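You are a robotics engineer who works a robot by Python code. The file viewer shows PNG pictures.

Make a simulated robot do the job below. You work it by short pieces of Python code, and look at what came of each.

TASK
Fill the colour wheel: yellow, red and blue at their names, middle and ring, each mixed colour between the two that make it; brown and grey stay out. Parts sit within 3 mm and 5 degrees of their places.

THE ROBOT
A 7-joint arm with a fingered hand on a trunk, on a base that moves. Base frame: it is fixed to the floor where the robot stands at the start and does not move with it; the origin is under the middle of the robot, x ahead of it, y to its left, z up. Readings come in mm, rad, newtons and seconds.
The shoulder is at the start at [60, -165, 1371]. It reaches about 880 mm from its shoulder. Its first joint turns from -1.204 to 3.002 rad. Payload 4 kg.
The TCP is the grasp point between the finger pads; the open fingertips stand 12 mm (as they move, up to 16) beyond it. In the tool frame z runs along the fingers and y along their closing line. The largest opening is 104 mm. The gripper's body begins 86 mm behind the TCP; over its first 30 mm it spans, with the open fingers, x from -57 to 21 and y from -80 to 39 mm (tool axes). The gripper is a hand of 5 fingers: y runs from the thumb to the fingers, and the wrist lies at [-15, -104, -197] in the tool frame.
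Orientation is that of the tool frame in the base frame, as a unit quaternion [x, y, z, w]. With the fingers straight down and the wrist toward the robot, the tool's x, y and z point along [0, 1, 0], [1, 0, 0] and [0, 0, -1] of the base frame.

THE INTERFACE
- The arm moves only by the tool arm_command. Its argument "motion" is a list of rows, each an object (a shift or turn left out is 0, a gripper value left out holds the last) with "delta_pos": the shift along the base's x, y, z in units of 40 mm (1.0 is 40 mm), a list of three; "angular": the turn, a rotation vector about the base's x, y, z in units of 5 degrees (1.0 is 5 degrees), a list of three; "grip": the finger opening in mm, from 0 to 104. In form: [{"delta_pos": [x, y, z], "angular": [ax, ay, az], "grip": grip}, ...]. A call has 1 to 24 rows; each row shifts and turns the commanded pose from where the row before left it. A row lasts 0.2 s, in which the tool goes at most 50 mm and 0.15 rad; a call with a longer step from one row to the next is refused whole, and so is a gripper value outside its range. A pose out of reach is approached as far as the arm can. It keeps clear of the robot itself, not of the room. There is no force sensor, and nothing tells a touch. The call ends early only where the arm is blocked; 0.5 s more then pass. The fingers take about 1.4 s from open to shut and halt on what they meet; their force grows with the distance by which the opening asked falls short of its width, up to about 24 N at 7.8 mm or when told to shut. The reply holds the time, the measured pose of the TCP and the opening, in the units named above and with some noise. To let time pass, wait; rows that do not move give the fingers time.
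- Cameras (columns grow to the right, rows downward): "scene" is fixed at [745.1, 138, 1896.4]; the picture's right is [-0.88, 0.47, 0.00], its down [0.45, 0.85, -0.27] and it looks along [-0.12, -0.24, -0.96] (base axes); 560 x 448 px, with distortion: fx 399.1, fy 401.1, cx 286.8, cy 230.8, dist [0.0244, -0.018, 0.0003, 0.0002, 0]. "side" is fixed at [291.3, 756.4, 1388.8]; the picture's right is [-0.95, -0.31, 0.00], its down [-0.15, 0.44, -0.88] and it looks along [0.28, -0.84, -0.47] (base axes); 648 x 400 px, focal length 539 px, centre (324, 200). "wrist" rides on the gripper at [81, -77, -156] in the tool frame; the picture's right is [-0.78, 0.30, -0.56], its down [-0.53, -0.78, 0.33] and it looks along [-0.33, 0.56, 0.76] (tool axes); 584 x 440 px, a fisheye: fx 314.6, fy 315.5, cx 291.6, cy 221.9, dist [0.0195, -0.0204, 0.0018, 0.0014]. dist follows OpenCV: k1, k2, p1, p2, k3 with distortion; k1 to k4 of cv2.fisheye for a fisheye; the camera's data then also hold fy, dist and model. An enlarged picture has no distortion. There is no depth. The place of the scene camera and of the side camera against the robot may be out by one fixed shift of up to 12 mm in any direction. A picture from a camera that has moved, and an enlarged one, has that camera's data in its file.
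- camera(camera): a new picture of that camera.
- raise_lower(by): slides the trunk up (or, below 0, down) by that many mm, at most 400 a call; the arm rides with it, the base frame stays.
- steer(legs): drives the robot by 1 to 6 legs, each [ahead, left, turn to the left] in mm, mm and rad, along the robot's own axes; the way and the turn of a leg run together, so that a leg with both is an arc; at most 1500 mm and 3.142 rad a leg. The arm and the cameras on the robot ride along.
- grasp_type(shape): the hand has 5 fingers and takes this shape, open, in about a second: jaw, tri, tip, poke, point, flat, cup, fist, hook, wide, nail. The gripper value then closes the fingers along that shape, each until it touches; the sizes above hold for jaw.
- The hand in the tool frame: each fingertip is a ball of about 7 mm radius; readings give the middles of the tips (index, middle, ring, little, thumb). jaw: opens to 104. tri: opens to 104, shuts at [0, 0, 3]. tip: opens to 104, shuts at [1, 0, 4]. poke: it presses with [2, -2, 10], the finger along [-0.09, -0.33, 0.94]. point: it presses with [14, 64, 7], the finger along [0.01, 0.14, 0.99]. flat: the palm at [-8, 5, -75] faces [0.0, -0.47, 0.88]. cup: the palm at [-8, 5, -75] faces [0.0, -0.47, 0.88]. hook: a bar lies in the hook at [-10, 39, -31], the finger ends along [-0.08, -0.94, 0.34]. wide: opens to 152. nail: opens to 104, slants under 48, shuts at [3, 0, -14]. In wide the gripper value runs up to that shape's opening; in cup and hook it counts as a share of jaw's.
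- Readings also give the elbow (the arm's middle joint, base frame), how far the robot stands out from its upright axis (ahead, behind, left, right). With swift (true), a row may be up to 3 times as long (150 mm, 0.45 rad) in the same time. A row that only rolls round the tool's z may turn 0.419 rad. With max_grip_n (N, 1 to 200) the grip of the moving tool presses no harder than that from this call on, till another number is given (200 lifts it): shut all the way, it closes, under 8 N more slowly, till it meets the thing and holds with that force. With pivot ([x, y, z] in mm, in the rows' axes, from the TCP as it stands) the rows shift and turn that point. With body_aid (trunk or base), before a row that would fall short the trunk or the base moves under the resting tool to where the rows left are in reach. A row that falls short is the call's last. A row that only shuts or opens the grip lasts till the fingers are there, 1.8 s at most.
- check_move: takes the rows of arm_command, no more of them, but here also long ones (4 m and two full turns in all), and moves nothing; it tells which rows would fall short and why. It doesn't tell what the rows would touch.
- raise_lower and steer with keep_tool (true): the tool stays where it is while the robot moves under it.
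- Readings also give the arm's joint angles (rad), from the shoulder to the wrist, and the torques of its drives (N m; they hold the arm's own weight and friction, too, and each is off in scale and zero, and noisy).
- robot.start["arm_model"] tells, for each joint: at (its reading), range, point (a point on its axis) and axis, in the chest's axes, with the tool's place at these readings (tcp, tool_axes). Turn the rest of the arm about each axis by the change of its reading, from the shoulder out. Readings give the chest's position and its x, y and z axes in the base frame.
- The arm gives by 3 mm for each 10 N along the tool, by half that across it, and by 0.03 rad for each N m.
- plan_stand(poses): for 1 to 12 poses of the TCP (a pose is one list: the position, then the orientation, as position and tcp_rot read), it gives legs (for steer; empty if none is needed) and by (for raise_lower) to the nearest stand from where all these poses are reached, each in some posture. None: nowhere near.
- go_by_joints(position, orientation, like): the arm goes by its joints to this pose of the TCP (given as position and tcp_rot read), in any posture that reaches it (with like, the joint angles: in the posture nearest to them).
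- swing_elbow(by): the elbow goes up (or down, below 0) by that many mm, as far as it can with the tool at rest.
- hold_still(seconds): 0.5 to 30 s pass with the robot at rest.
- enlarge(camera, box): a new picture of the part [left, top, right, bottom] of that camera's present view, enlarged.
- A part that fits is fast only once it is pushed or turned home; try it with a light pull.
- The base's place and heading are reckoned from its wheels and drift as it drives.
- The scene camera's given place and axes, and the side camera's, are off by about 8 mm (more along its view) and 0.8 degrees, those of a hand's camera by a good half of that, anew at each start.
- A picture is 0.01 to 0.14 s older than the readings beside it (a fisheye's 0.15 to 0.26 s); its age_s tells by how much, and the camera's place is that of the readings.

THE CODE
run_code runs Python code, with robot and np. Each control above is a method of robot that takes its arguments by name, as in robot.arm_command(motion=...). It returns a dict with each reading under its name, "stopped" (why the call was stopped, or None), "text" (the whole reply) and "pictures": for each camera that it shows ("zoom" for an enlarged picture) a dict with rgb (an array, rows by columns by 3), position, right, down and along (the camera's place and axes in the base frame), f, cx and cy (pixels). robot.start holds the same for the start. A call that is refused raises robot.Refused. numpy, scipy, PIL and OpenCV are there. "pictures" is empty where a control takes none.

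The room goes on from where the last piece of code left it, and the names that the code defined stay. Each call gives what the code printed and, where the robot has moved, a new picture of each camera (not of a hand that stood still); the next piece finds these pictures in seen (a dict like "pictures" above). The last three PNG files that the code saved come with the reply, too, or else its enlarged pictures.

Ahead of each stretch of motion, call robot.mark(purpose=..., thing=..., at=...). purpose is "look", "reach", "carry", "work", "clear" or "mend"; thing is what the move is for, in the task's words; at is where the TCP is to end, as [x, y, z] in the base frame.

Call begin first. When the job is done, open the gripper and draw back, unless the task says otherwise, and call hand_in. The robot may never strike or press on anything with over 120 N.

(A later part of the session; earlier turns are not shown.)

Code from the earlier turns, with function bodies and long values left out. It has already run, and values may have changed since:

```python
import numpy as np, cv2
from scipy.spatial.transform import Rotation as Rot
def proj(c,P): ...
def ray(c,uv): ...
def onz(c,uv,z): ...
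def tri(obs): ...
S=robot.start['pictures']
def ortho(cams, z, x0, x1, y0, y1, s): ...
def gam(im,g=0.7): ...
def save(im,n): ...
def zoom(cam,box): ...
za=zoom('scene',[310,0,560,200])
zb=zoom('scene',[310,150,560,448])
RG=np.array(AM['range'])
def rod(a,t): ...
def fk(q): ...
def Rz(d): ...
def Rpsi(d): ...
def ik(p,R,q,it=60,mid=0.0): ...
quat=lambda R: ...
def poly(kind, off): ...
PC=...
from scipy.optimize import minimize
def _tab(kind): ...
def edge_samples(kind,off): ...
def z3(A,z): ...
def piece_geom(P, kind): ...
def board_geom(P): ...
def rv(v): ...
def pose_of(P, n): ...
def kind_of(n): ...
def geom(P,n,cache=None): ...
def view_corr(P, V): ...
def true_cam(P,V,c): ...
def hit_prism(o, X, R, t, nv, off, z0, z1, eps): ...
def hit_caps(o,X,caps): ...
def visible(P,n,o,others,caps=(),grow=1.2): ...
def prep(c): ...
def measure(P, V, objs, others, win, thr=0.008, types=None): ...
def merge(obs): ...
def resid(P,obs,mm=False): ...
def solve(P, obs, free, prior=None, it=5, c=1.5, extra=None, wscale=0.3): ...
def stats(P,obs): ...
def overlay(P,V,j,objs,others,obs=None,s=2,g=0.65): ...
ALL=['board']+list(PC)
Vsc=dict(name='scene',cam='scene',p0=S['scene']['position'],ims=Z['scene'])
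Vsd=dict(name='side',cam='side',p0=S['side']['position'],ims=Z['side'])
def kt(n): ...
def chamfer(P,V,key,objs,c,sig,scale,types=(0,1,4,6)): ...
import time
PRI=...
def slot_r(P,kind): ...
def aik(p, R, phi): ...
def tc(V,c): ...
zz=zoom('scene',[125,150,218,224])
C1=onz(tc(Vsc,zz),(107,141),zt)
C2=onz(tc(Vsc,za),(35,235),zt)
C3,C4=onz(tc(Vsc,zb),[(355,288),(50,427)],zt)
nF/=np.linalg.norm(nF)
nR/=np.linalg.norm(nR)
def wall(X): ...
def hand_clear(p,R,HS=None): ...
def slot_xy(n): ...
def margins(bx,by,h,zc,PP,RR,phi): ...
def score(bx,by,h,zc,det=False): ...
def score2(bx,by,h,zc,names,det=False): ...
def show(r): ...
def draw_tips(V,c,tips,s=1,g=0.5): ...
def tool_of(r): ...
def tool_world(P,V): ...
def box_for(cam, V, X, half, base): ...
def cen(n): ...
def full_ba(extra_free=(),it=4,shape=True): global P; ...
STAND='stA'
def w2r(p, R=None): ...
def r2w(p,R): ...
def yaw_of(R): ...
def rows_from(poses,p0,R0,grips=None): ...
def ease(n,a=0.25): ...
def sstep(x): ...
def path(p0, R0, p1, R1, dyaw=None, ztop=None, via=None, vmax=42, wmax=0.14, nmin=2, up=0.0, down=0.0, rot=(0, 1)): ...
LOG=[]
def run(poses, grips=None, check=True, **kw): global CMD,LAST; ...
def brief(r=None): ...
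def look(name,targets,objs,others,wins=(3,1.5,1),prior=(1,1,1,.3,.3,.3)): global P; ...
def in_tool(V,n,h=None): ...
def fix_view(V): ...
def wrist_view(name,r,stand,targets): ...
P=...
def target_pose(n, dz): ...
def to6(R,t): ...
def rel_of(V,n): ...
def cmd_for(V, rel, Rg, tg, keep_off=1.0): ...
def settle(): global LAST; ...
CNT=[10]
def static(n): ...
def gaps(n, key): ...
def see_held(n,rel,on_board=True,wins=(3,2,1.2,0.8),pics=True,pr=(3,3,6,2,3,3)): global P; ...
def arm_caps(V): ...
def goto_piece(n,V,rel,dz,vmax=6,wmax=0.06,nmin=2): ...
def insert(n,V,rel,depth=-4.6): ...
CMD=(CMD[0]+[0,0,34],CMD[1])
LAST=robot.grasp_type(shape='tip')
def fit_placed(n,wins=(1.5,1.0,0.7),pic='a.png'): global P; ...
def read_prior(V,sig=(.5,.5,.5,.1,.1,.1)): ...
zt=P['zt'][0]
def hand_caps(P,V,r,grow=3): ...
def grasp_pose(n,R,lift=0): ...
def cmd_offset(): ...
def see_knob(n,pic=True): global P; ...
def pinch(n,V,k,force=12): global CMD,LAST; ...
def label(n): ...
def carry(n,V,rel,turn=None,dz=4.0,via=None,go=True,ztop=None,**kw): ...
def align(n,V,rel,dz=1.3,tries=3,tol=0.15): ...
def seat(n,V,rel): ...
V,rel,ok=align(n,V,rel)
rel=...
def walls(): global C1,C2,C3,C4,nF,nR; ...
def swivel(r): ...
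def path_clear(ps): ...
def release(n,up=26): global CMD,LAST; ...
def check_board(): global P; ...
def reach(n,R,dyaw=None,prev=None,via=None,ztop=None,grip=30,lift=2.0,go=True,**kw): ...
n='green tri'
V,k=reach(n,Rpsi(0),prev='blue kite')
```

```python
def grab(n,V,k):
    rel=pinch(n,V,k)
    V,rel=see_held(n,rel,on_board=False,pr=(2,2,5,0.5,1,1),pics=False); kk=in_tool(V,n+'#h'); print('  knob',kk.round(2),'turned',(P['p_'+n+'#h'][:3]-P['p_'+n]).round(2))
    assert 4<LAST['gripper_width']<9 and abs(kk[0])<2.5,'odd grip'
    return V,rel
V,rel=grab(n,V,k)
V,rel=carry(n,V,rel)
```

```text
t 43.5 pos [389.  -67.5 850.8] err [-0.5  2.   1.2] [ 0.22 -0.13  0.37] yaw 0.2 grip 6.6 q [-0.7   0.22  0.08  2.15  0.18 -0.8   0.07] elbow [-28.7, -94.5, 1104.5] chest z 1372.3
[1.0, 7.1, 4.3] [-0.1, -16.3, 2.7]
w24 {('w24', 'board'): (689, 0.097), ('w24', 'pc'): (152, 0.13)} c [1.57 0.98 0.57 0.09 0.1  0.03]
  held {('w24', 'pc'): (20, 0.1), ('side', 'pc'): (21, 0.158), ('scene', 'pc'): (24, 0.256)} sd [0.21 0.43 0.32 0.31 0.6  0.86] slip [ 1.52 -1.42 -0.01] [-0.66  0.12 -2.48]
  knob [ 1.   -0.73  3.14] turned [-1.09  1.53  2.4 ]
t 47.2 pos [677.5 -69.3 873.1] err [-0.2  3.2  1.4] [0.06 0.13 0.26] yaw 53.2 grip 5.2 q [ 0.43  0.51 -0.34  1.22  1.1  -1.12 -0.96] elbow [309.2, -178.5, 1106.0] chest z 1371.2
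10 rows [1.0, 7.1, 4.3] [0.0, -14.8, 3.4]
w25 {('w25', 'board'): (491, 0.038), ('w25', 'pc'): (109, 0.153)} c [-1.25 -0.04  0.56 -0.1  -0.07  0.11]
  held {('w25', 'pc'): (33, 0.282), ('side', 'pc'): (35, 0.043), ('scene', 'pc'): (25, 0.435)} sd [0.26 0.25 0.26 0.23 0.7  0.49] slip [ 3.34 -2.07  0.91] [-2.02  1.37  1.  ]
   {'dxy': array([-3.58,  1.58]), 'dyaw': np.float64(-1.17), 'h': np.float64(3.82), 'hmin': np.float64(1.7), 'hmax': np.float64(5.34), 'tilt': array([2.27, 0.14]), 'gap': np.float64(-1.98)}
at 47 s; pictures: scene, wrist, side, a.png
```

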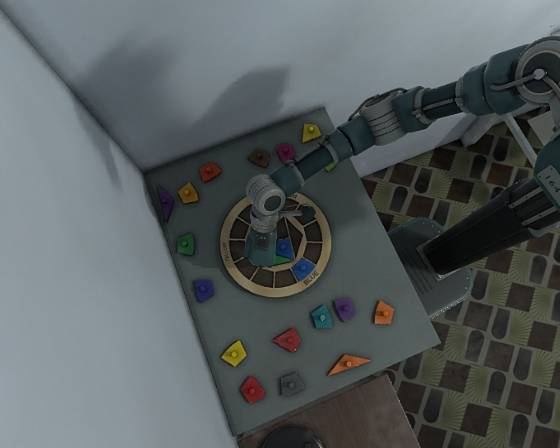

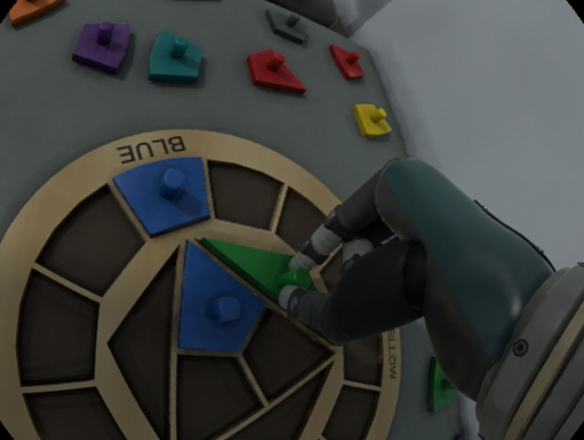

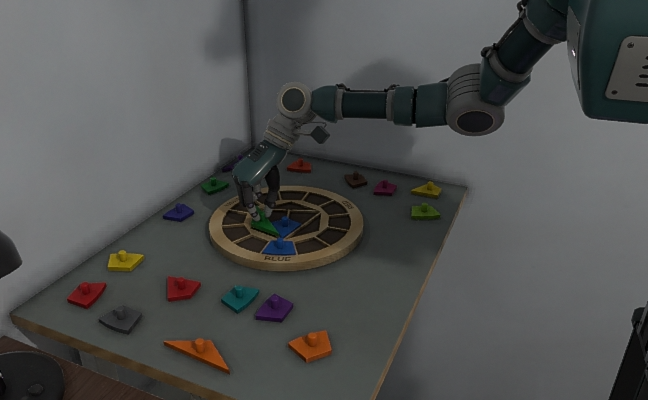

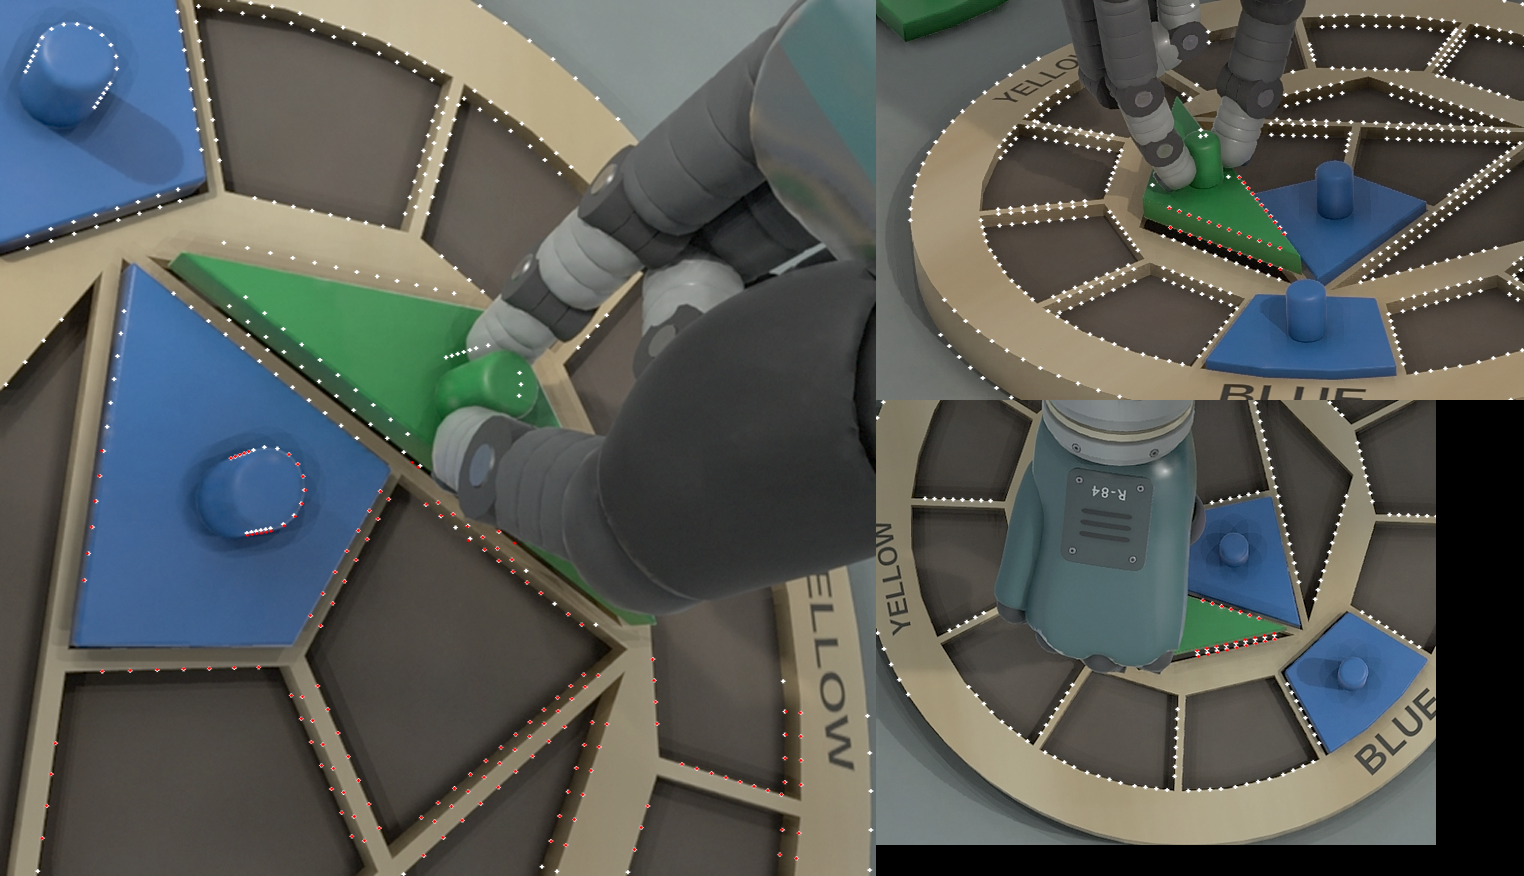

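```python
def chroma(rgb):
    f=cv2.GaussianBlur(rgb.astype(np.float32),(0,0),0.8)+2; return f/f.sum(-1,keepdims=True)
def samp(im,uv):
    uv=np.asarray(uv,np.float32).reshape(-1,1,2)-0.5
    return cv2.remap(im,uv[...,0],uv[...,1],cv2.INTER_LINEAR,borderMode=cv2.BORDER_REPLICATE)[:,0]
def colour_map(W,j,key,oth):
    c=W['ims'][j]; t=true_cam(P,W,c); k=kind_of(key); R,tp=pose_of(P,key); Vx=poly(k,P['sh_'+k]); o=t['position']
    pts=np.vstack([Vx*s for s in(.3,.45,.6)]+[(Vx+np.roll(Vx,1,0))/2*s for s in(.5,.7)]+[(Vx*3+np.roll(Vx,d,0))/4*s for s in(.5,.7) for d in(1,-1)])
    X=z3(pts,P['th'][0])@R.T+tp; X=X[~hit_caps(o,X,W['caps'])]
    if len(X)<3: return None
    ch=chroma(c['rgb']); s=samp(ch,proj(t,X)); sat=np.linalg.norm(s-1/3,axis=1); c0=np.median(s[sat>=np.median(sat)],0)
    if np.linalg.norm(c0-1/3)<0.07: return None
    u=(c0-1/3); L=np.linalg.norm(u); u/=L; d=ch-1/3; a=d@u; pr=np.sqrt(np.maximum((d*d).sum(-1)-a*a,0))
    wood=np.array([0.40,0.345,0.255])-1/3; lo=max(0.25*L,min(wood@u+0.025,0.6*L)) if np.linalg.norm(np.cross(wood,u))<0.06 else 0.25*L
    return (np.clip((a-lo)/(0.45*(L-lo)),0,1)*np.clip((0.42-pr/np.maximum(a,0.02))/0.15,0,1)).astype(np.float32)
def sil_normals(t,X,E,N,ty):
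    uv=proj(t,X); tt=proj(t,X+E*0.5)-uv; tt/=np.linalg.norm(tt,axis=1,keepdims=True); nr=np.c_[-tt[:,1],tt[:,0]]
    nr*=np.sign(((proj(t,X+N*0.5)-uv)*nr).sum(1))[:,None]; return uv,nr
def coarse_piece(Vs,key,oth,rng=(6,8),pr=(3,3,6,2,3,3)):
    global P
    items=[]; p0=P['p_'+key].copy(); R0_,t0_=pose_of(P,key)
    for W in Vs:
        j=1 if W['cam']=='wrist' else 0; m=colour_map(W,j,key,oth); W['cm']=(j,m)
        if m is None: continue
        t=true_cam(P,W,W['ims'][j]); X,E,N,sg,ty,ok,face=visible(P,key,t['position'],[x for x in oth if x!='board'],W['caps'])
        s=ok&(((ty==0)&(face<0))|(ty==1))
        if s.sum()<3: continue
        uv,nr=sil_normals(t,X[s],E[s],N[s],ty[s]); px=t['f']/np.linalg.norm(t0_-t['position'])
        items.append((t,(X[s]-t0_)@R0_,nr*px,{b:cv2.GaussianBlur(m,(0,0),max(0.5,b*px*0.6)) for b in(1.5,0.6)}))
    def sc(v,b):
        R,tp=pose_of({'p_x':v,'zt':P['zt']},'x'); tot=0
        for t,Xl,nr,ms in items:
            uv=proj(t,Xl@R.T+tp); q=samp(ms[b],np.vstack([uv-nr*b,uv+nr*b])); tot+=(q[:len(uv)]-q[len(uv):]).sum()
        return -tot+0.3*(((v-p0)/pr)**2).sum()
    best=min((p0+[dx,dy,da,0,0,0] for dx in np.arange(-rng[0],rng[0]+.1,1.5) for dy in np.arange(-rng[0],rng[0]+.1,1.5) for da in np.arange(-rng[1],rng[1]+.1,2)),key=lambda v:sc(v,1.5))
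    for b in(1.5,0.6):
        best=minimize(lambda v:sc(v,b),best,method='Nelder-Mead',options=dict(initial_simplex=best+np.vstack([np.zeros(6),np.eye(6)*b*0.7]),maxfev=500,xatol=0.03,fatol=0.02)).x
    P['p_'+key]=best; return -sc(best,0.6)/sum(len(i[1]) for i in items)
def gate(ob,W,key):
    j,m=W.get('cm',(0,None))
    if m is None: return ob
    t=true_cam(P,W,W['ims'][j]); A,N,E,rad,ty=geom(P,key); out=[]; R,o=view_corr(P,W)
    for b in ob:
        i=b['idx']; uv0,nr=sil_normals(t,A[i],E[i],N[i],ty[i]); uv=proj(t,o+(b['d']@R.T)*200); px=t['f']/np.linalg.norm(A[i].mean(0)-o)
        mi=samp(m,uv-nr*max(1.2*px,2.5)); mo=samp(m,uv+nr*max(0.9*px,2.5)); face=((o-A[i])*N[i]).sum(1)
        crease=(ty[i]==0)&(face>0); keep=np.where(crease,(mi>0.4)&(mo>0.25),(mi>0.3)&(mo<mi*0.85))
        if keep.any(): out.append({k:(v[keep] if isinstance(v,np.ndarray) else v) for k,v in b.items()})
    return out
def see_held(n,rel,on_board=True,wins=(1.2,0.8,0.7),pics=True,pr=(3,3,6,2,3,3),rng=(6,8)):
    global P
    CNT[0]+=1; name='w%d'%CNT[0]; key=n+'#h'
    Rt,pt=tool_of(LAST); t,R=r2w(pt,Rt); tp=t+R@rel[1]; P['p_'+key]=to6(R@rel[0],tp); k=PC[n][0]
    bc=cen('board'); tg=[(tp+[0,0,4],66 if k=='tri' else 52)]
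    if on_board: tg+=[(tp+R@np.array([45,45,0]),70),(tp+R@np.array([55,-35,0]),70),(bc+(tp-bc)*0.3,110)]
    else: tg+=[(tp+R@np.array([70,60,0]),90),(tp+R@np.array([70,-40,0]),80),(bc,140)]
    V=wrist_view(name,LAST,STAND,tg); PRI['c_'+name]=(read_prior(V)[0],(2,2,2,.3,.3,.3)); P['c_'+name]=PRI['c_'+name][0].copy(); st=static(n); oth=st+[key]
    near=[m for m in st if m=='board' or np.linalg.norm(cen(m)-tp)<(200 if on_board else 400)]
    for win in (3,2,1):
        V['caps']=hand_caps(P,V,LAST,2); obs_=measure(P,V,near,oth,win)
        P,sd=solve(P,obs_,['c_'+name],PRI,it=4,c=2)
        R,t=tool_world(P,V); P['p_'+key]=to6(R@rel[0],t+R@rel[1])
    V['caps']=hand_caps(P,V,LAST,0.5); tp=pose_of(P,key)[1]
    Vs=[V]
    for B,cam in((Vsd,'side'),(Vsc,'scene')):
        b=box_for(cam,B,tp,70 if k=='tri' else 50,S[cam])
        if b is not None: Vs.append(dict(B,ims=[zoom(cam,b)],caps=hand_caps(P,V,LAST,1.5)+arm_caps(V)))
    p0=P['p_'+key].copy(); prior={'p_'+key:(p0,pr)}
    q=coarse_piece(Vs,key,oth,rng,np.array(pr,float)); pc=P['p_'+key].copy()
    for win in wins:
        ob=sum([gate(measure(P,W,[key],oth,win,types=(0,1)),W,key) for W in Vs],[])
        P,sd2=solve(P,ob,['p_'+key],prior,it=4,c=2)
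    rel2=rel_of(V,key); V['obs']=obs_; V['hob']=ob; V['Vs']=Vs; V['q']=q; V['sd']=sd2['p_'+key]
    V['res']=float(np.median(np.abs(np.concatenate(resid(P,merge(ob),True)))))
    print(name,stats(P,obs_),'vs reading',(P['c_'+name]-PRI['c_'+name][0]).round(2)); print('  held q %.2f'%q,stats(P,ob),'sd',sd2['p_'+key].round(2),'fine-coarse',(P['p_'+key]-pc).round(2)); print('  slip',(rel2[1]-rel[1]).round(2),np.degrees(Rot.from_matrix(rel2[0]@rel[0].T).as_rotvec()).round(2))
    if on_board: print('  ',gaps(n,key))
    if pics:
        V1=dict(V,ims=[V['ims'][1]]); i1=overlay(P,V,1,[key]+near,oth,None,1.5); t1=true_cam(P,V,V['ims'][1]); Rc,o=view_corr(P,V)
        for b in ob:
            if b['V'] is V:
                for uv in proj(t1,o+(b['d']@Rc.T)*200): cv2.circle(i1,(int(uv[0]*24-8),int(uv[1]*24-8)),16,(255,0,0),-1,cv2.LINE_AA,4)
        r2=[overlay(P,W,0,[key],oth,ob,1) for W in Vs[1:]]
        col=np.vstack([np.pad(i,((0,0),(0,648-i.shape[1]),(0,0))) for i in r2]); H=max(col.shape[0],i1.shape[0])
        save(np.hstack([np.pad(i,((0,H-i.shape[0]),(0,0),(0,0))) for i in(i1,col)]),'a.png')
    return V,rel2
f=np.array(LAST['fingertips']); mid=(f[0]+f[4])/2
rel0=(rel_of(V,n+'#h')[0],np.array([mid[0]-1.0,mid[1]+0.6,21.2]))
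t0=time.time(); V,rel=see_held(n,rel0); print(time.time()-t0)
save(np.hstack([cv2.resize((W['cm'][1]*255).astype(np.uint8),(500,450)) for W in V['Vs']]),'b.png')
```

```text
w26 {('w26', 'board'): (488, 0.038), ('w26', 'pc'): (108, 0.148)} vs reading [ 0.44  0.08  0.84 -0.01  0.01 -0.12]
  held q 0.69 {('w26', 'pc'): (32, 0.056), ('side', 'pc'): (37, 0.131), ('scene', 'pc'): (16, 0.072)} sd [0.22 0.18 0.22 0.21 0.58 0.48] fine-coarse [-0.7   0.33 -0.07 -0.31 -0.95  0.54]
  slip [ 0.23 -0.22  0.72] [ 4.29 -1.9  -0.86]
   {'dxy': array([-0.43, -1.84]), 'dyaw': np.float64(-0.28), 'h': np.float64(3.74), 'hmin': np.float64(2.75), 'hmax': np.float64(5.07), 'tilt': array([-2.29,  1.18]), 'gap': np.float64(-1.23)}
9.270331621170044
at 47 s; pictures: a.png, b.png
```

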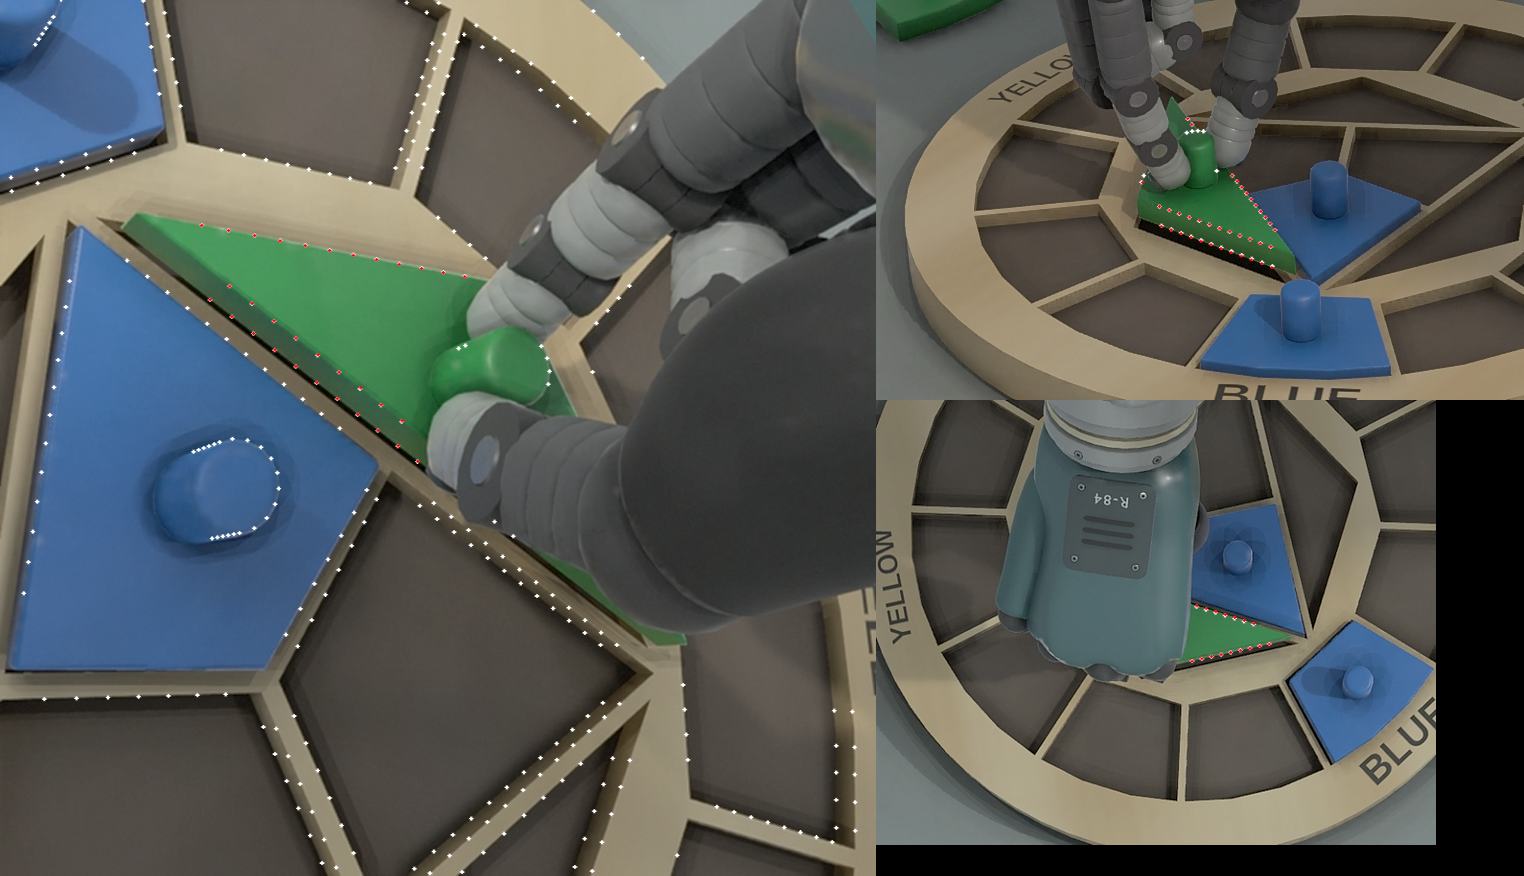

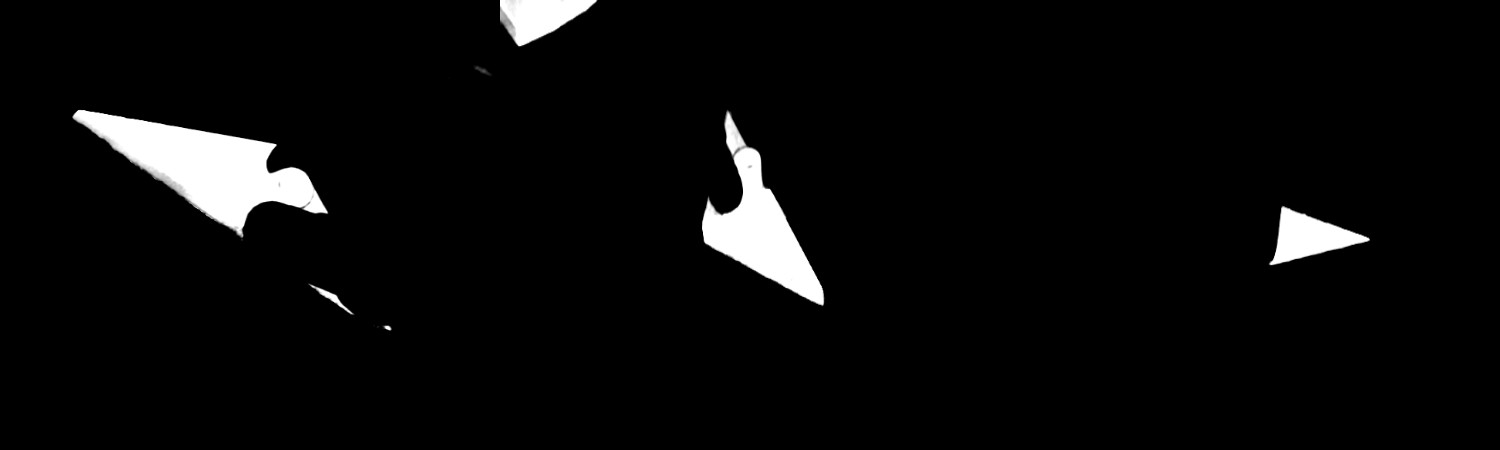

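```python
NS={'ring':[5,5,11,11,11,5],'kite':[18,11,11,18],'tri':[18,30,18]}
def _tab(kind):
    ei=np.concatenate([[i]*n for i,n in enumerate(NS[kind])]); fr=np.concatenate([np.linspace(0.09,0.91,n) for n in NS[kind]]); return ei,fr
TAB={k:_tab(k) for k in NS}
def align(n,V,rel,dz=1.3,tries=3):
    for i in range(tries):
        goto_piece(n,V,rel,dz); settle(); V,rel=see_held(n,rel,pr=(2,2,3,1.5,2,2),rng=(1.5,2)); g=gaps(n,n+'#h')
        if V['q']<0.45 or V['res']>0.2: return V,rel,False
        if np.hypot(*g['dxy'])<1.0 and abs(g['dyaw'])<0.7 and np.abs(g['tilt']).max()<1.0: return V,rel,True
    return V,rel,False
def seat(n,V,rel):
    insert(n,V,rel); settle(); brief()
    return see_held(n,rel,wins=(1.0,0.7,0.6),pr=(1,1,2,1.5,2,2),rng=(0,0))
V,rel,ok=align(n,V,rel)
if ok: V,rel=seat(n,V,rel)
```

```text
w27 {('w27', 'board'): (627, 0.038), ('w27', 'pc'): (134, 0.143)} vs reading [-0.34 -0.45 -1.55  0.14  0.06 -0.03]
  held q 0.64 {('w27', 'pc'): (32, 0.084), ('side', 'pc'): (58, 0.147), ('scene', 'pc'): (24, 0.304)} sd [0.18 0.14 0.19 0.18 0.52 0.34] fine-coarse [-1.52  0.55 -0.32 -0.53 -0.27  0.21]
  slip [ 0.28 -0.42 -0.02] [ 0.89  0.08 -0.1 ]
   {'dxy': array([-1.18, -1.29]), 'dyaw': np.float64(-0.24), 'h': np.float64(1.11), 'hmin': np.float64(0.85), 'hmax': np.float64(1.27), 'tilt': array([-0.48,  0.44]), 'gap': np.float64(-1.35)}
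w28 {('w28', 'board'): (631, 0.042), ('w28', 'pc'): (136, 0.136)} vs reading [-0.51 -0.46  0.37 -0.03 -0.   -0.1 ]
  held q 0.60 {('w28', 'pc'): (31, 0.014), ('side', 'pc'): (57, 0.082), ('scene', 'pc'): (24, 0.116)} sd [0.18 0.14 0.19 0.18 0.47 0.35] fine-coarse [-1.04  0.33 -0.39 -0.38 -0.62  0.06]
  slip [-0.29  0.01 -0.01] [ 0.52 -0.06 -0.13]
   {'dxy': array([0.32, 0.03]), 'dyaw': np.float64(0.18), 'h': np.float64(0.61), 'hmin': np.float64(0.32), 'hmax': np.float64(1.12), 'tilt': array([-0.67,  0.13]), 'gap': np.float64(0.14)}
t 51.4 pos [677.4 -67.1 866.6] err [-0.9  3.6  2.1] [0.14 0.1  0.14] yaw 53.4 grip 5.3 q [ 0.41  0.5  -0.31  1.18  1.17 -1.09 -1.04] elbow [303.0, -177.2, 1102.4] chest z 1371.2
w29 {('w29', 'board'): (609, 0.039), ('w29', 'pc'): (136, 0.12)} vs reading [ 0.23 -0.76  0.78 -0.05  0.11 -0.09]
  held q 0.60 {('w29', 'pc'): (26, 0.039), ('side', 'pc'): (28, 0.093), ('scene', 'pc'): (11, 0.134)} sd [0.25 0.18 0.28 0.28 0.69 0.51] fine-coarse [-1.92  0.96  0.51 -0.91 -4.99  2.2 ]
  slip [-1.04  0.27 -0.48] [ 0.62  0.   -0.18]
   {'dxy': array([0.66, 0.08]), 'dyaw': np.float64(0.39), 'h': np.float64(-2.53), 'hmin': np.float64(-2.86), 'hmax': np.float64(-2.16), 'tilt': array([-0.43,  0.71]), 'gap': np.float64(-0.42)}
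at 51 s; pictures: scene, wrist, side, a.png
```

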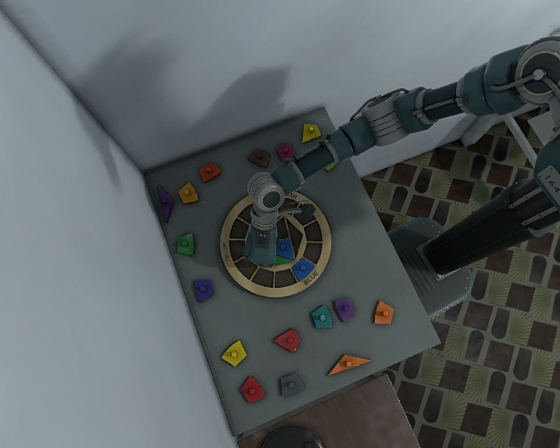

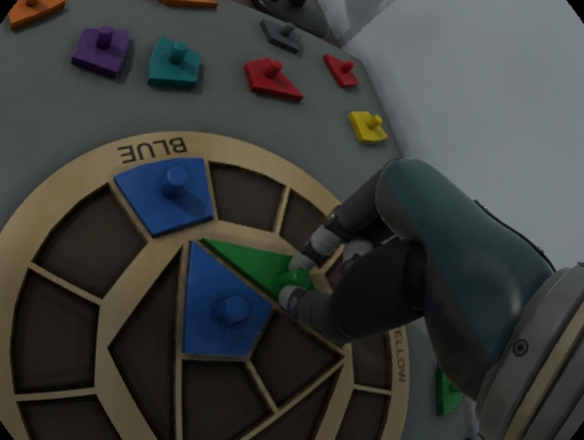

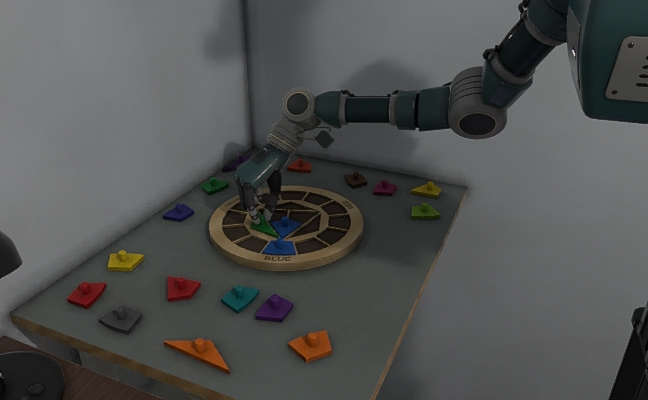

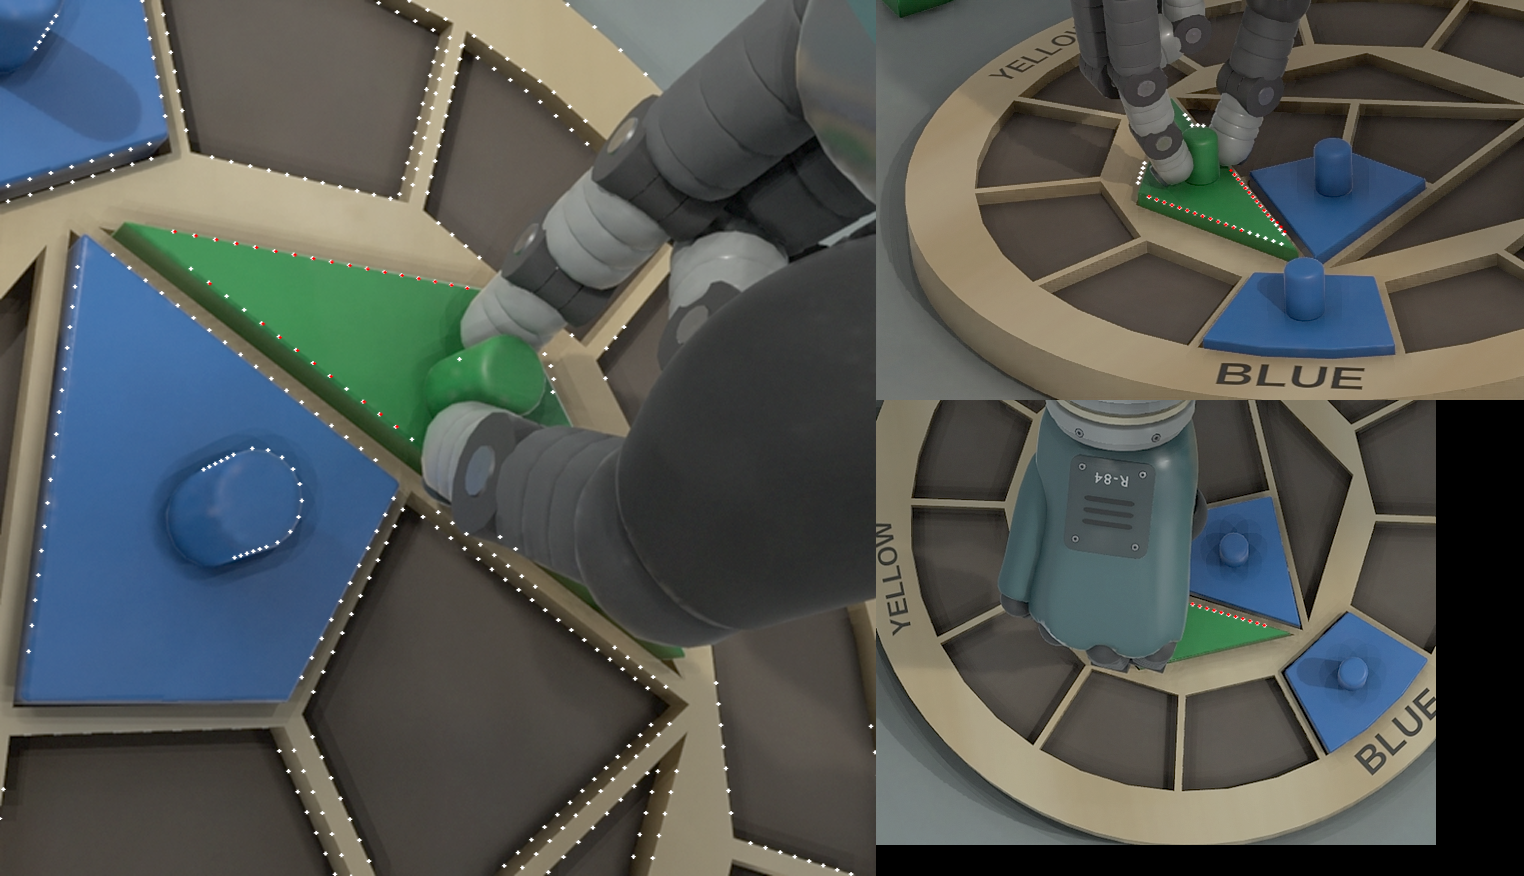

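```python
_coarse=coarse_piece
def coarse_piece(Vs,key,oth,rng=(6,8),pr=(3,3,6,2,3,3)):
    if rng[0]==0:
        for W in Vs:
            j=1 if W['cam']=='wrist' else 0; W['cm']=(j,colour_map(W,j,key,oth))
        return 1.0
    return _coarse(Vs,key,oth,rng,pr)
def press(n,V,rel,depth=-4.9):
    p1,R1=cmd_for(V,rel,*target_pose(n,depth)); run([(p1,CMD[1])],check=False); settle(); brief()
    return see_held(n,rel,wins=(1.2,0.8,0.6),pr=(1,1,2,1.5,2,2),rng=(0,0))
V,rel=press(n,V,rel)
```

```text
t 52.6 pos [677.5 -67.8 865. ] err [0.1 3.1 2.9] [0.14 0.1  0.14] yaw 53.4 grip 5.3 q [ 0.4   0.5  -0.31  1.18  1.18 -1.08 -1.04] elbow [301.4, -178.4, 1102.4] chest z 1371.2
w30 {('w30', 'board'): (596, 0.04), ('w30', 'pc'): (137, 0.111)} vs reading [-0.47 -0.5   0.53 -0.05  0.08 -0.1 ]
  held q 1.00 {('w30', 'pc'): (17, 0.008), ('side', 'pc'): (38, 0.035), ('scene', 'pc'): (11, 0.037)} sd [0.23 0.18 0.24 0.25 0.74 0.5 ] fine-coarse [-0.41  0.17 -0.26 -0.18  0.82 -0.64]
  slip [ 0.43 -0.12  0.18] [-1.04 -0.04  0.24]
   {'dxy': array([-0.34, -0.2 ]), 'dyaw': np.float64(0.13), 'h': np.float64(-4.56), 'hmin': np.float64(-4.92), 'hmax': np.float64(-4.3), 'tilt': array([0.37, 0.05]), 'gap': np.float64(0.12)}
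at 53 s; pictures: scene, wrist, side, a.png
```

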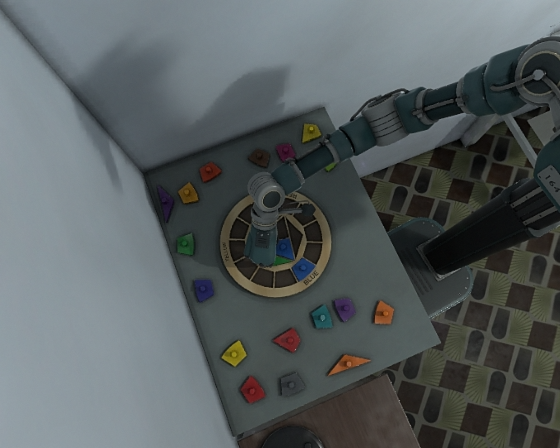

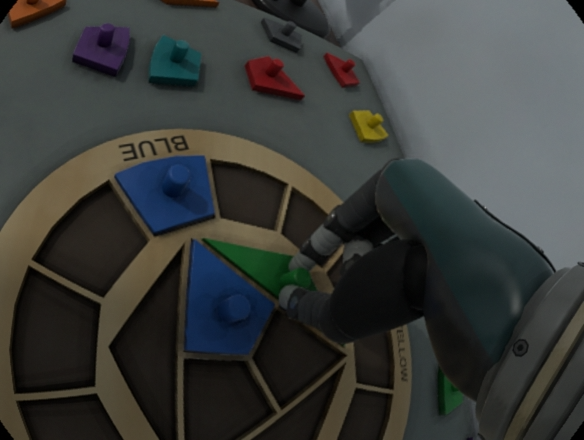

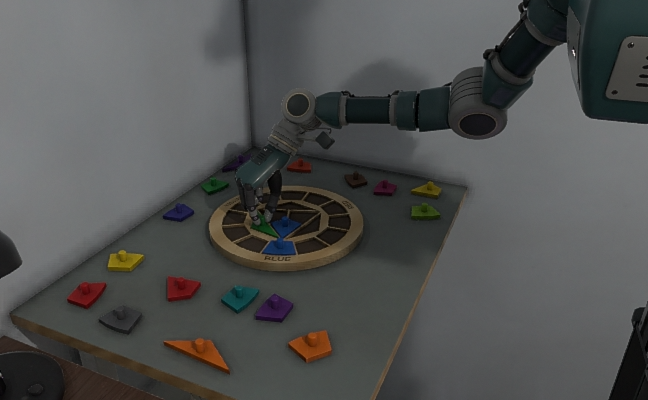

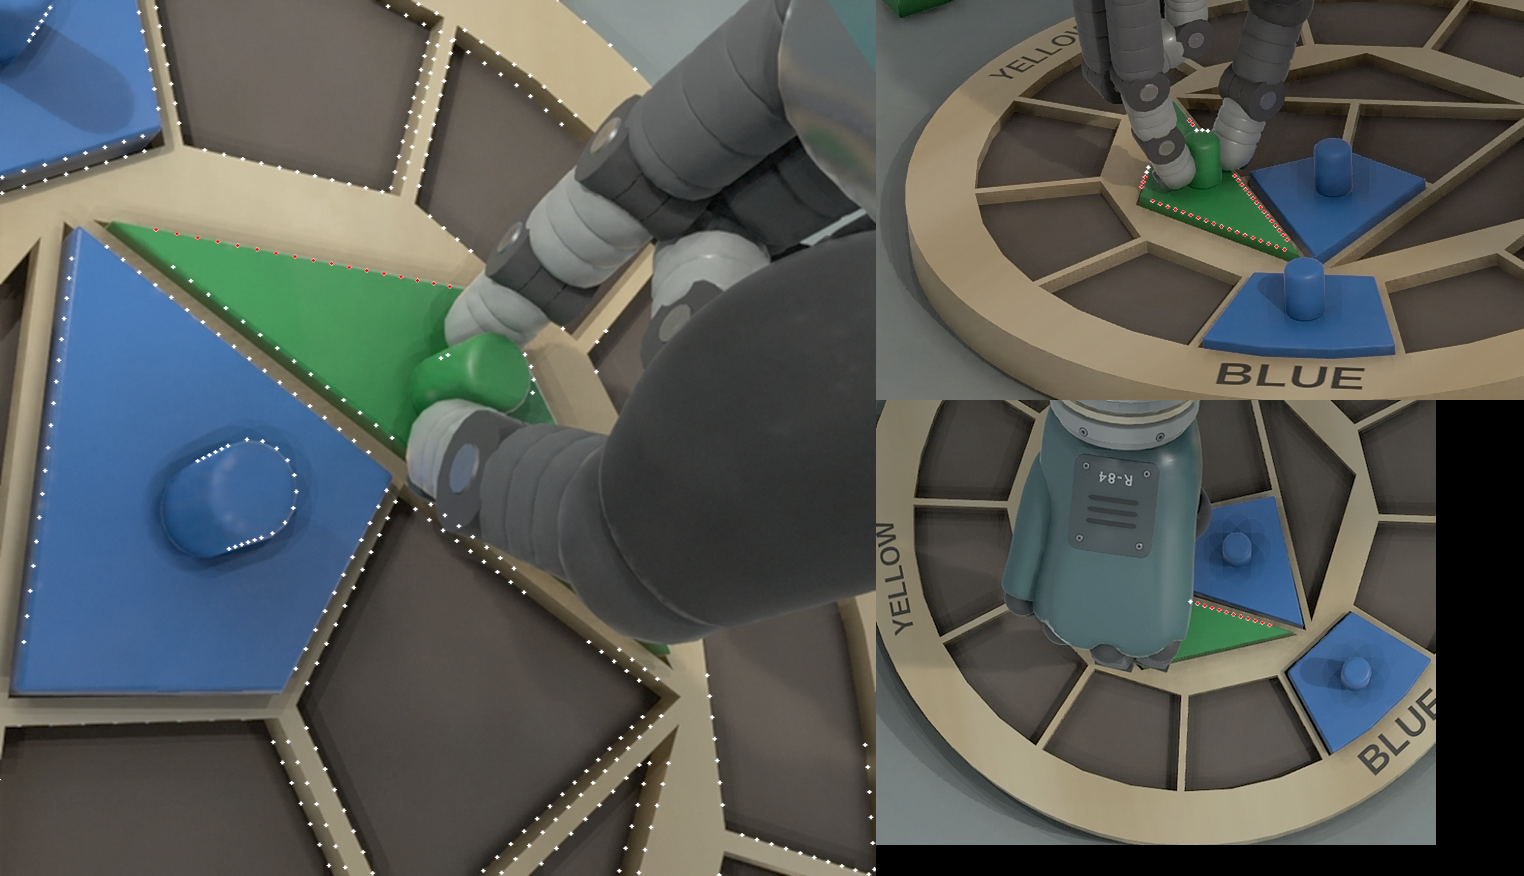

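```python
def arm_report(p,R,ph=(0,20,40,60,80)):
    C=np.array(LAST['chest axes']).T; o=np.array(LAST['chest position']); pr,Rr=w2r(p,R)
    q,El,W,d=aik(((pr-o)@C)[None],(C.T@Rr)[None],np.radians(ph)); Ew=El[0]@C.T+o
    jm=np.minimum(q[0]-RG[:,0],RG[:,1]-q[0])
    return 'd %d hand %d elbow-wall %s jm %s (j%s)'%(d[0],hand_clear(p,R),(wall(Ew)-65).round(),jm.min(1).round(2),jm.argmin(1)+1)
def plan(n,psi,turn=None,R=None):
    R=Rpsi(psi) if R is None else R
    d=(P['board'][2]+PC[n][4]-P['p_'+n][2]+180)%360-180
    if turn is not None: d+=360*round((turn-d)/360)
    print(n,psi,'->',round(psi+d)); print('   pick ',arm_report(np.r_[P['p_'+n][:2],zt+21],R)); print('   place',arm_report(target_pose(n,21)[1],Rz(d)@R))
plan('yellow-green',35); plan('yellow-green',50)
plan('yellow kite',-30); plan('yellow kite',-45); plan('yellow kite',-15)
plan('red-violet',-100,199); plan('red-violet',-85,199); plan('red-violet',-70,199)
```

```text
yellow-green 35 -> -62
   pick  d 465 hand 36 elbow-wall [301. 252. 192. 128.  68.] jm [0.24 0.42 0.65 0.58 0.44] (j[6 6 6 1 1])
   place d 593 hand 119 elbow-wall [340. 291. 250. 220. 206.] jm [0.38 0.54 0.59 0.6  0.66] (j[2 2 6 6 6])
yellow-green 50 -> -47
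   pick  d 483 hand 21 elbow-wall [280. 231. 173. 112.  56.] jm [0.11 0.29 0.51 0.64 0.51] (j[6 6 6 1 1])
   place d 576 hand 131 elbow-wall [331. 276. 229. 195. 179.] jm [0.4  0.58 0.72 0.73 0.79] (j[2 2 6 6 6])
yellow kite -30 -> -70
   pick  d 456 hand -3 elbow-wall [311. 264. 204. 139.  77.] jm [0.36 0.48 0.65 0.54 0.4 ] (j[2 2 2 1 1])
   place d 541 hand 174 elbow-wall [324. 260. 205. 165. 145.] jm [0.41 0.46 0.42 0.43 0.5 ] (j[2 6 6 6 6])
yellow kite -45 -> -85
   pick  d 445 hand -5 elbow-wall [325. 272. 207. 138.  73.] jm [0.31 0.46 0.65 0.55 0.42] (j[2 2 2 1 1])
   place d 563 hand 146 elbow-wall [330. 271. 221. 185. 168.] jm [0.4  0.33 0.29 0.31 0.4 ] (j[2 6 6 6 6])
yellow kite -15 -> -55
   pick  d 473 hand 3 elbow-wall [290. 248. 194. 134.  76.] jm [0.42 0.53 0.68 0.56 0.4 ] (j[2 2 2 1 1])
   place d 523 hand 204 elbow-wall [319. 250. 190. 146. 124.] jm [0.41 0.61 0.56 0.57 0.63] (j[2 6 6 6 6])
red-violet -100 -> 99
   pick  d 501 hand 46 elbow-wall [284. 215. 146.  86.  43.] jm [0.47 0.48 0.42 0.41 0.47] (j[2 6 6 6 6])
   place d 545 hand 147 elbow-wall [261. 200. 141.  92.  58.] jm [-0.02  0.13  0.32  0.53  0.75] (j[6 6 6 6 6])
red-violet -85 -> 114
   pick  d 485 hand 39 elbow-wall [292. 221. 150.  87.  39.] jm [0.44 0.64 0.58 0.57 0.62] (j[2 6 6 6 6])
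   place d 559 hand 155 elbow-wall [261. 202. 147. 101.  71.] jm [-0.1   0.03  0.2   0.4   0.61] (j[6 6 6 6 6])
red-violet -70 -> 129
   pick  d 474 hand 32 elbow-wall [298. 227. 155.  89.  38.] jm [0.42 0.63 0.76 0.76 0.79] (j[2 2 6 6 6])
   place d 569 hand 151 elbow-wall [265. 208. 155. 112.  84.] jm [-0.17 -0.06  0.1   0.28  0.48] (j[6 6 6 6 6])
at 53 s; pictures: none, as the robot has not moved
```

```python
def hand_pics(V,HS,names=('b.png','c.png'),half=(75,95),at=(-15,-20,-70)):
    R,t=tool_world(P,V); out=[]
    for B,cam,nm,h in((Vsc,'scene',names[0],half[1]),(Vsd,'side',names[1],half[0])):
        c=zoom(cam,box_for(cam,B,t+R@np.array(at,float),h,S[cam])); tcam=true_cam(P,B,c); s=2; im=cv2.resize(gam(c['rgb'],0.55),None,fx=s,fy=s,interpolation=cv2.INTER_CUBIC)
        for i,(x,y,z,r) in enumerate(HS):
            X=t+R@np.array([x,y,z]); uv=proj(tcam,X)*s; rr=r*s*tcam['f']/((X-tcam['position'])@tcam['along'])
            cv2.circle(im,(int(uv[0]),int(uv[1])),int(rr),(255,255,0),1,cv2.LINE_AA); cv2.putText(im,str(i),(int(uv[0]),int(uv[1])),0,0.5,(255,255,0),1)
        save(im,nm); out.append(tcam)
    return out,R,t
HS=np.array([(-15,-104,-197,50),(-15,-71,-153,38),(-15,-47,-121,32),(84,-82,-163,22),(-45,-10,-90,13),(6,-10,-90,16),
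 (10,24,-70,13),(-45,17,-72,13),(6,24,-29,9),(-9,30,-32,9),(-26,28,-37,9),(-44,22,-46,8),(1,10,3,8),(-9,28,-72,13),(0,-12,3,8),(0,-35,-50,16),(-27,25,-72,13)],float)
hc,Rh,th_=hand_pics(V,HS,half=(125,140),at=(0,-35,-90)); HP1=(hc,Rh,th_)
```

```text
at 53 s; pictures: b.png, c.png
```

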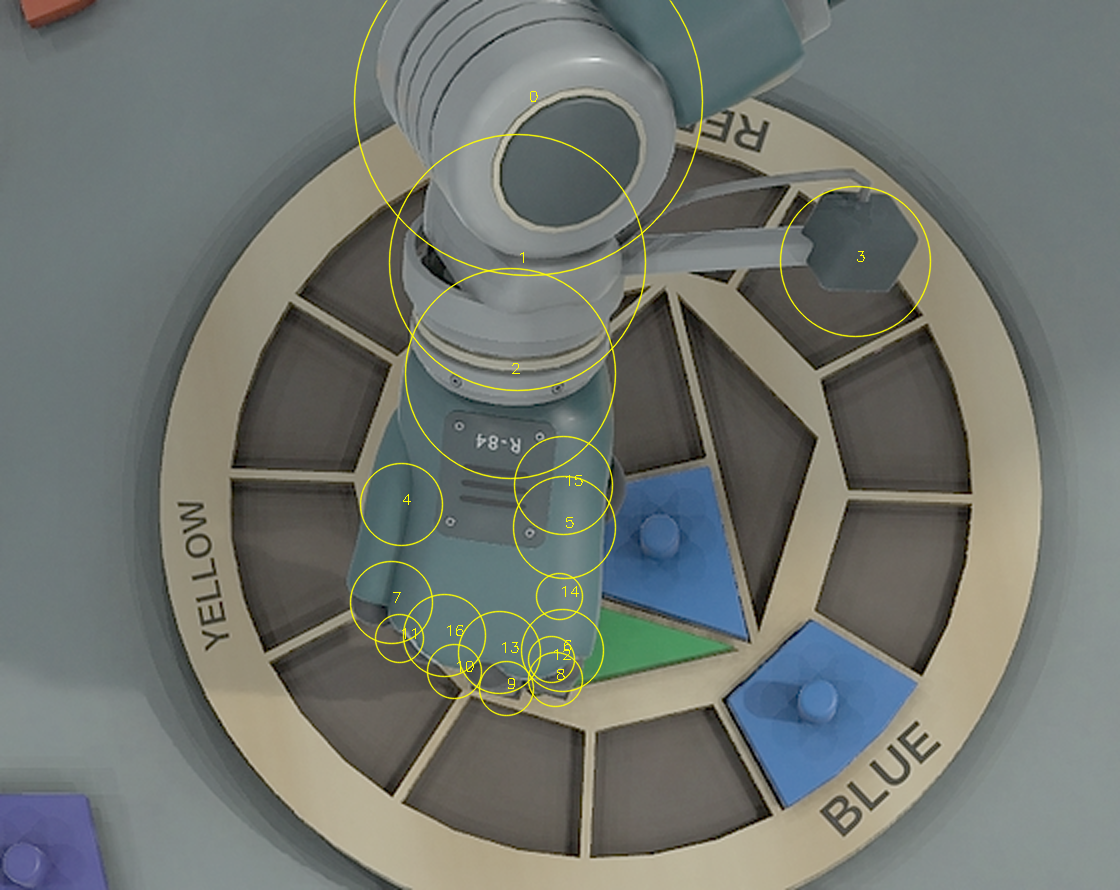

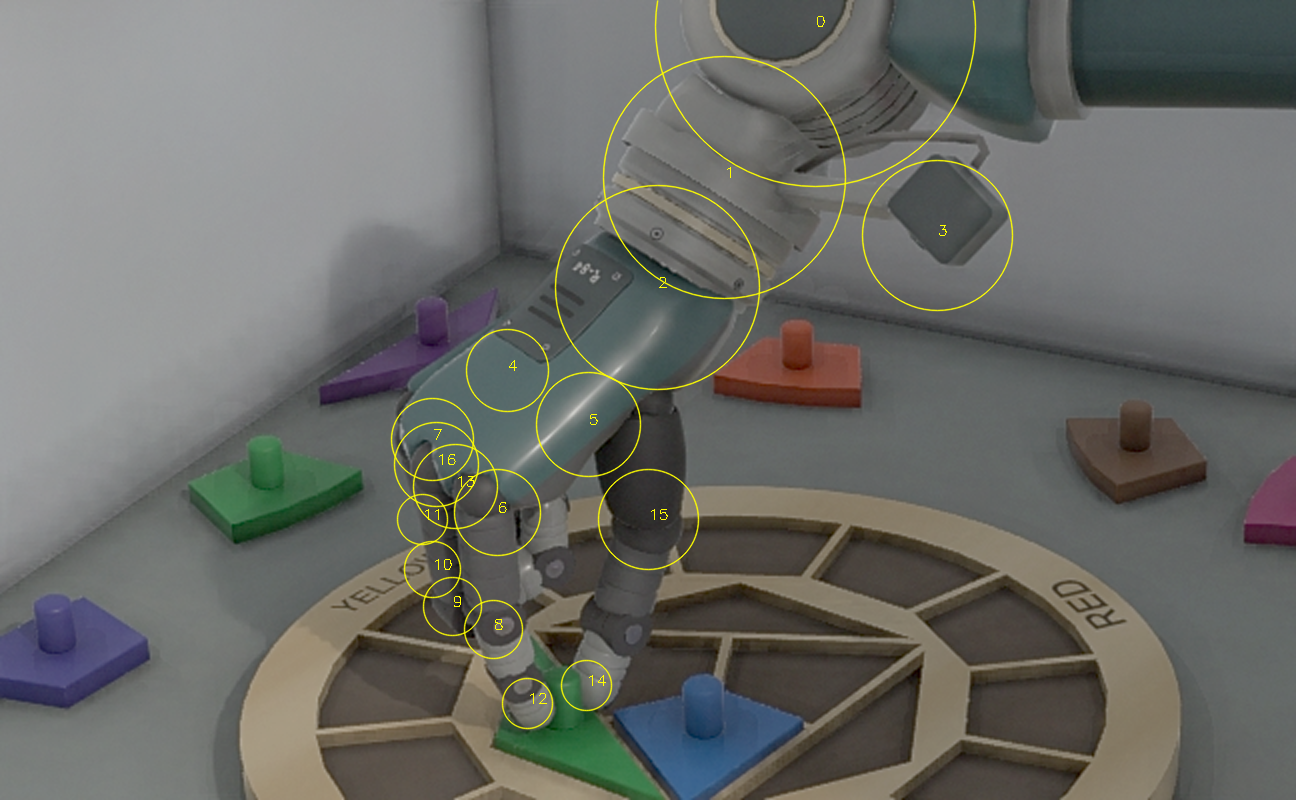

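```python
HS=np.array([(-15,-104,-197,52),(-15,-71,-153,38),(-15,-47,-121,32),(85,-85,-168,20),(-45,-10,-90,13),(6,-10,-90,16),
 (9,27,-75,13),(-47,17,-74,12),(6,31,-29,9),(-9,28,-32,9),(-26,26,-37,9),(-43,19,-46,8),(0,23,3,8),(-9,28,-74,13),(0,-23,3,9),(0,-35,-50,16),(-27,25,-74,13),(2,29,-10,8)],float)
for psi in(-60,-45,-30,-15,0): plan('yellow kite',psi)
release('green tri'); n='yellow-green'
V,k=reach(n,Rpsi(38),prev='green tri')
```

```text
yellow kite -60 -> -100
   pick  d 439 hand 12 elbow-wall [330. 271. 202. 130.  65.] jm [0.3  0.46 0.67 0.57 0.46] (j[2 2 2 1 1])
   place d 586 hand 132 elbow-wall [333. 282. 238. 206. 191.] jm [0.31 0.22 0.2  0.23 0.33] (j[6 6 6 6 6])
yellow kite -45 -> -85
   pick  d 445 hand 7 elbow-wall [325. 272. 207. 138.  73.] jm [0.31 0.46 0.65 0.55 0.42] (j[2 2 2 1 1])
   place d 563 hand 155 elbow-wall [330. 271. 221. 185. 168.] jm [0.4  0.33 0.29 0.31 0.4 ] (j[2 6 6 6 6])
yellow kite -30 -> -70
   pick  d 456 hand 4 elbow-wall [311. 264. 204. 139.  77.] jm [0.36 0.48 0.65 0.54 0.4 ] (j[2 2 2 1 1])
   place d 541 hand 183 elbow-wall [324. 260. 205. 165. 145.] jm [0.41 0.46 0.42 0.43 0.5 ] (j[2 6 6 6 6])
yellow kite -15 -> -55
   pick  d 473 hand 5 elbow-wall [290. 248. 194. 134.  76.] jm [0.42 0.53 0.68 0.56 0.4 ] (j[2 2 2 1 1])
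   place d 523 hand 208 elbow-wall [319. 250. 190. 146. 124.] jm [0.41 0.61 0.56 0.57 0.63] (j[2 6 6 6 6])
yellow kite 0 -> -40
   pick  d 492 hand -11 elbow-wall [266. 228. 178. 123.  69.] jm [0.49 0.59 0.74 0.58 0.43] (j[2 2 2 1 1])
   place d 510 hand 205 elbow-wall [313. 241. 178. 131. 105.] jm [0.42 0.65 0.73 0.74 0.79] (j[2 2 6 6 6])
rows 11 wall clearance 33.7
t 58.4 pos [ 384.5 -249.6  853.6] err [-1.   2.3  2.2] [ 0.15 -0.22  0.28] yaw 38.2 grip 31.9 q [-0.68  0.7   0.4   1.71  1.46 -0.92 -1.19] elbow [19.3, -242.1, 1157.3] chest z 1370.5
swivel (76, 466)
board moved [ 0.   -0.02 -0.01] [0.03 0.04 0.03]
placed green tri {('side', 'pc'): (77, 0.081), ('scene', 'pc'): (56, 0.059)} {'dxy': array([-0.76,  0.45]), 'dyaw': np.float64(-0.01), 'h': np.float64(-4.34), 'hmin': np.float64(-5.22), 'hmax': np.float64(-3.82), 'tilt': array([ 1.33, -0.51]), 'gap': np.float64(0.4)} [0.14 0.18 0.15 0.17 0.38 0.37]
w31 {('w31', 'board'): (909, 0.105), ('w31', 'pc'): (346, 0.13)} {('w31', 'pc'): (60, 0.046)} vs reading [-0.19 -0.44 -0.87  0.01 -0.03 -0.08] sd [0.12 0.06 0.16 0.03 0.03 0.02]
  knob in tool [-0.32  1.67  5.43]
at 58 s; pictures: scene, wrist, side, b.png, a.png
```

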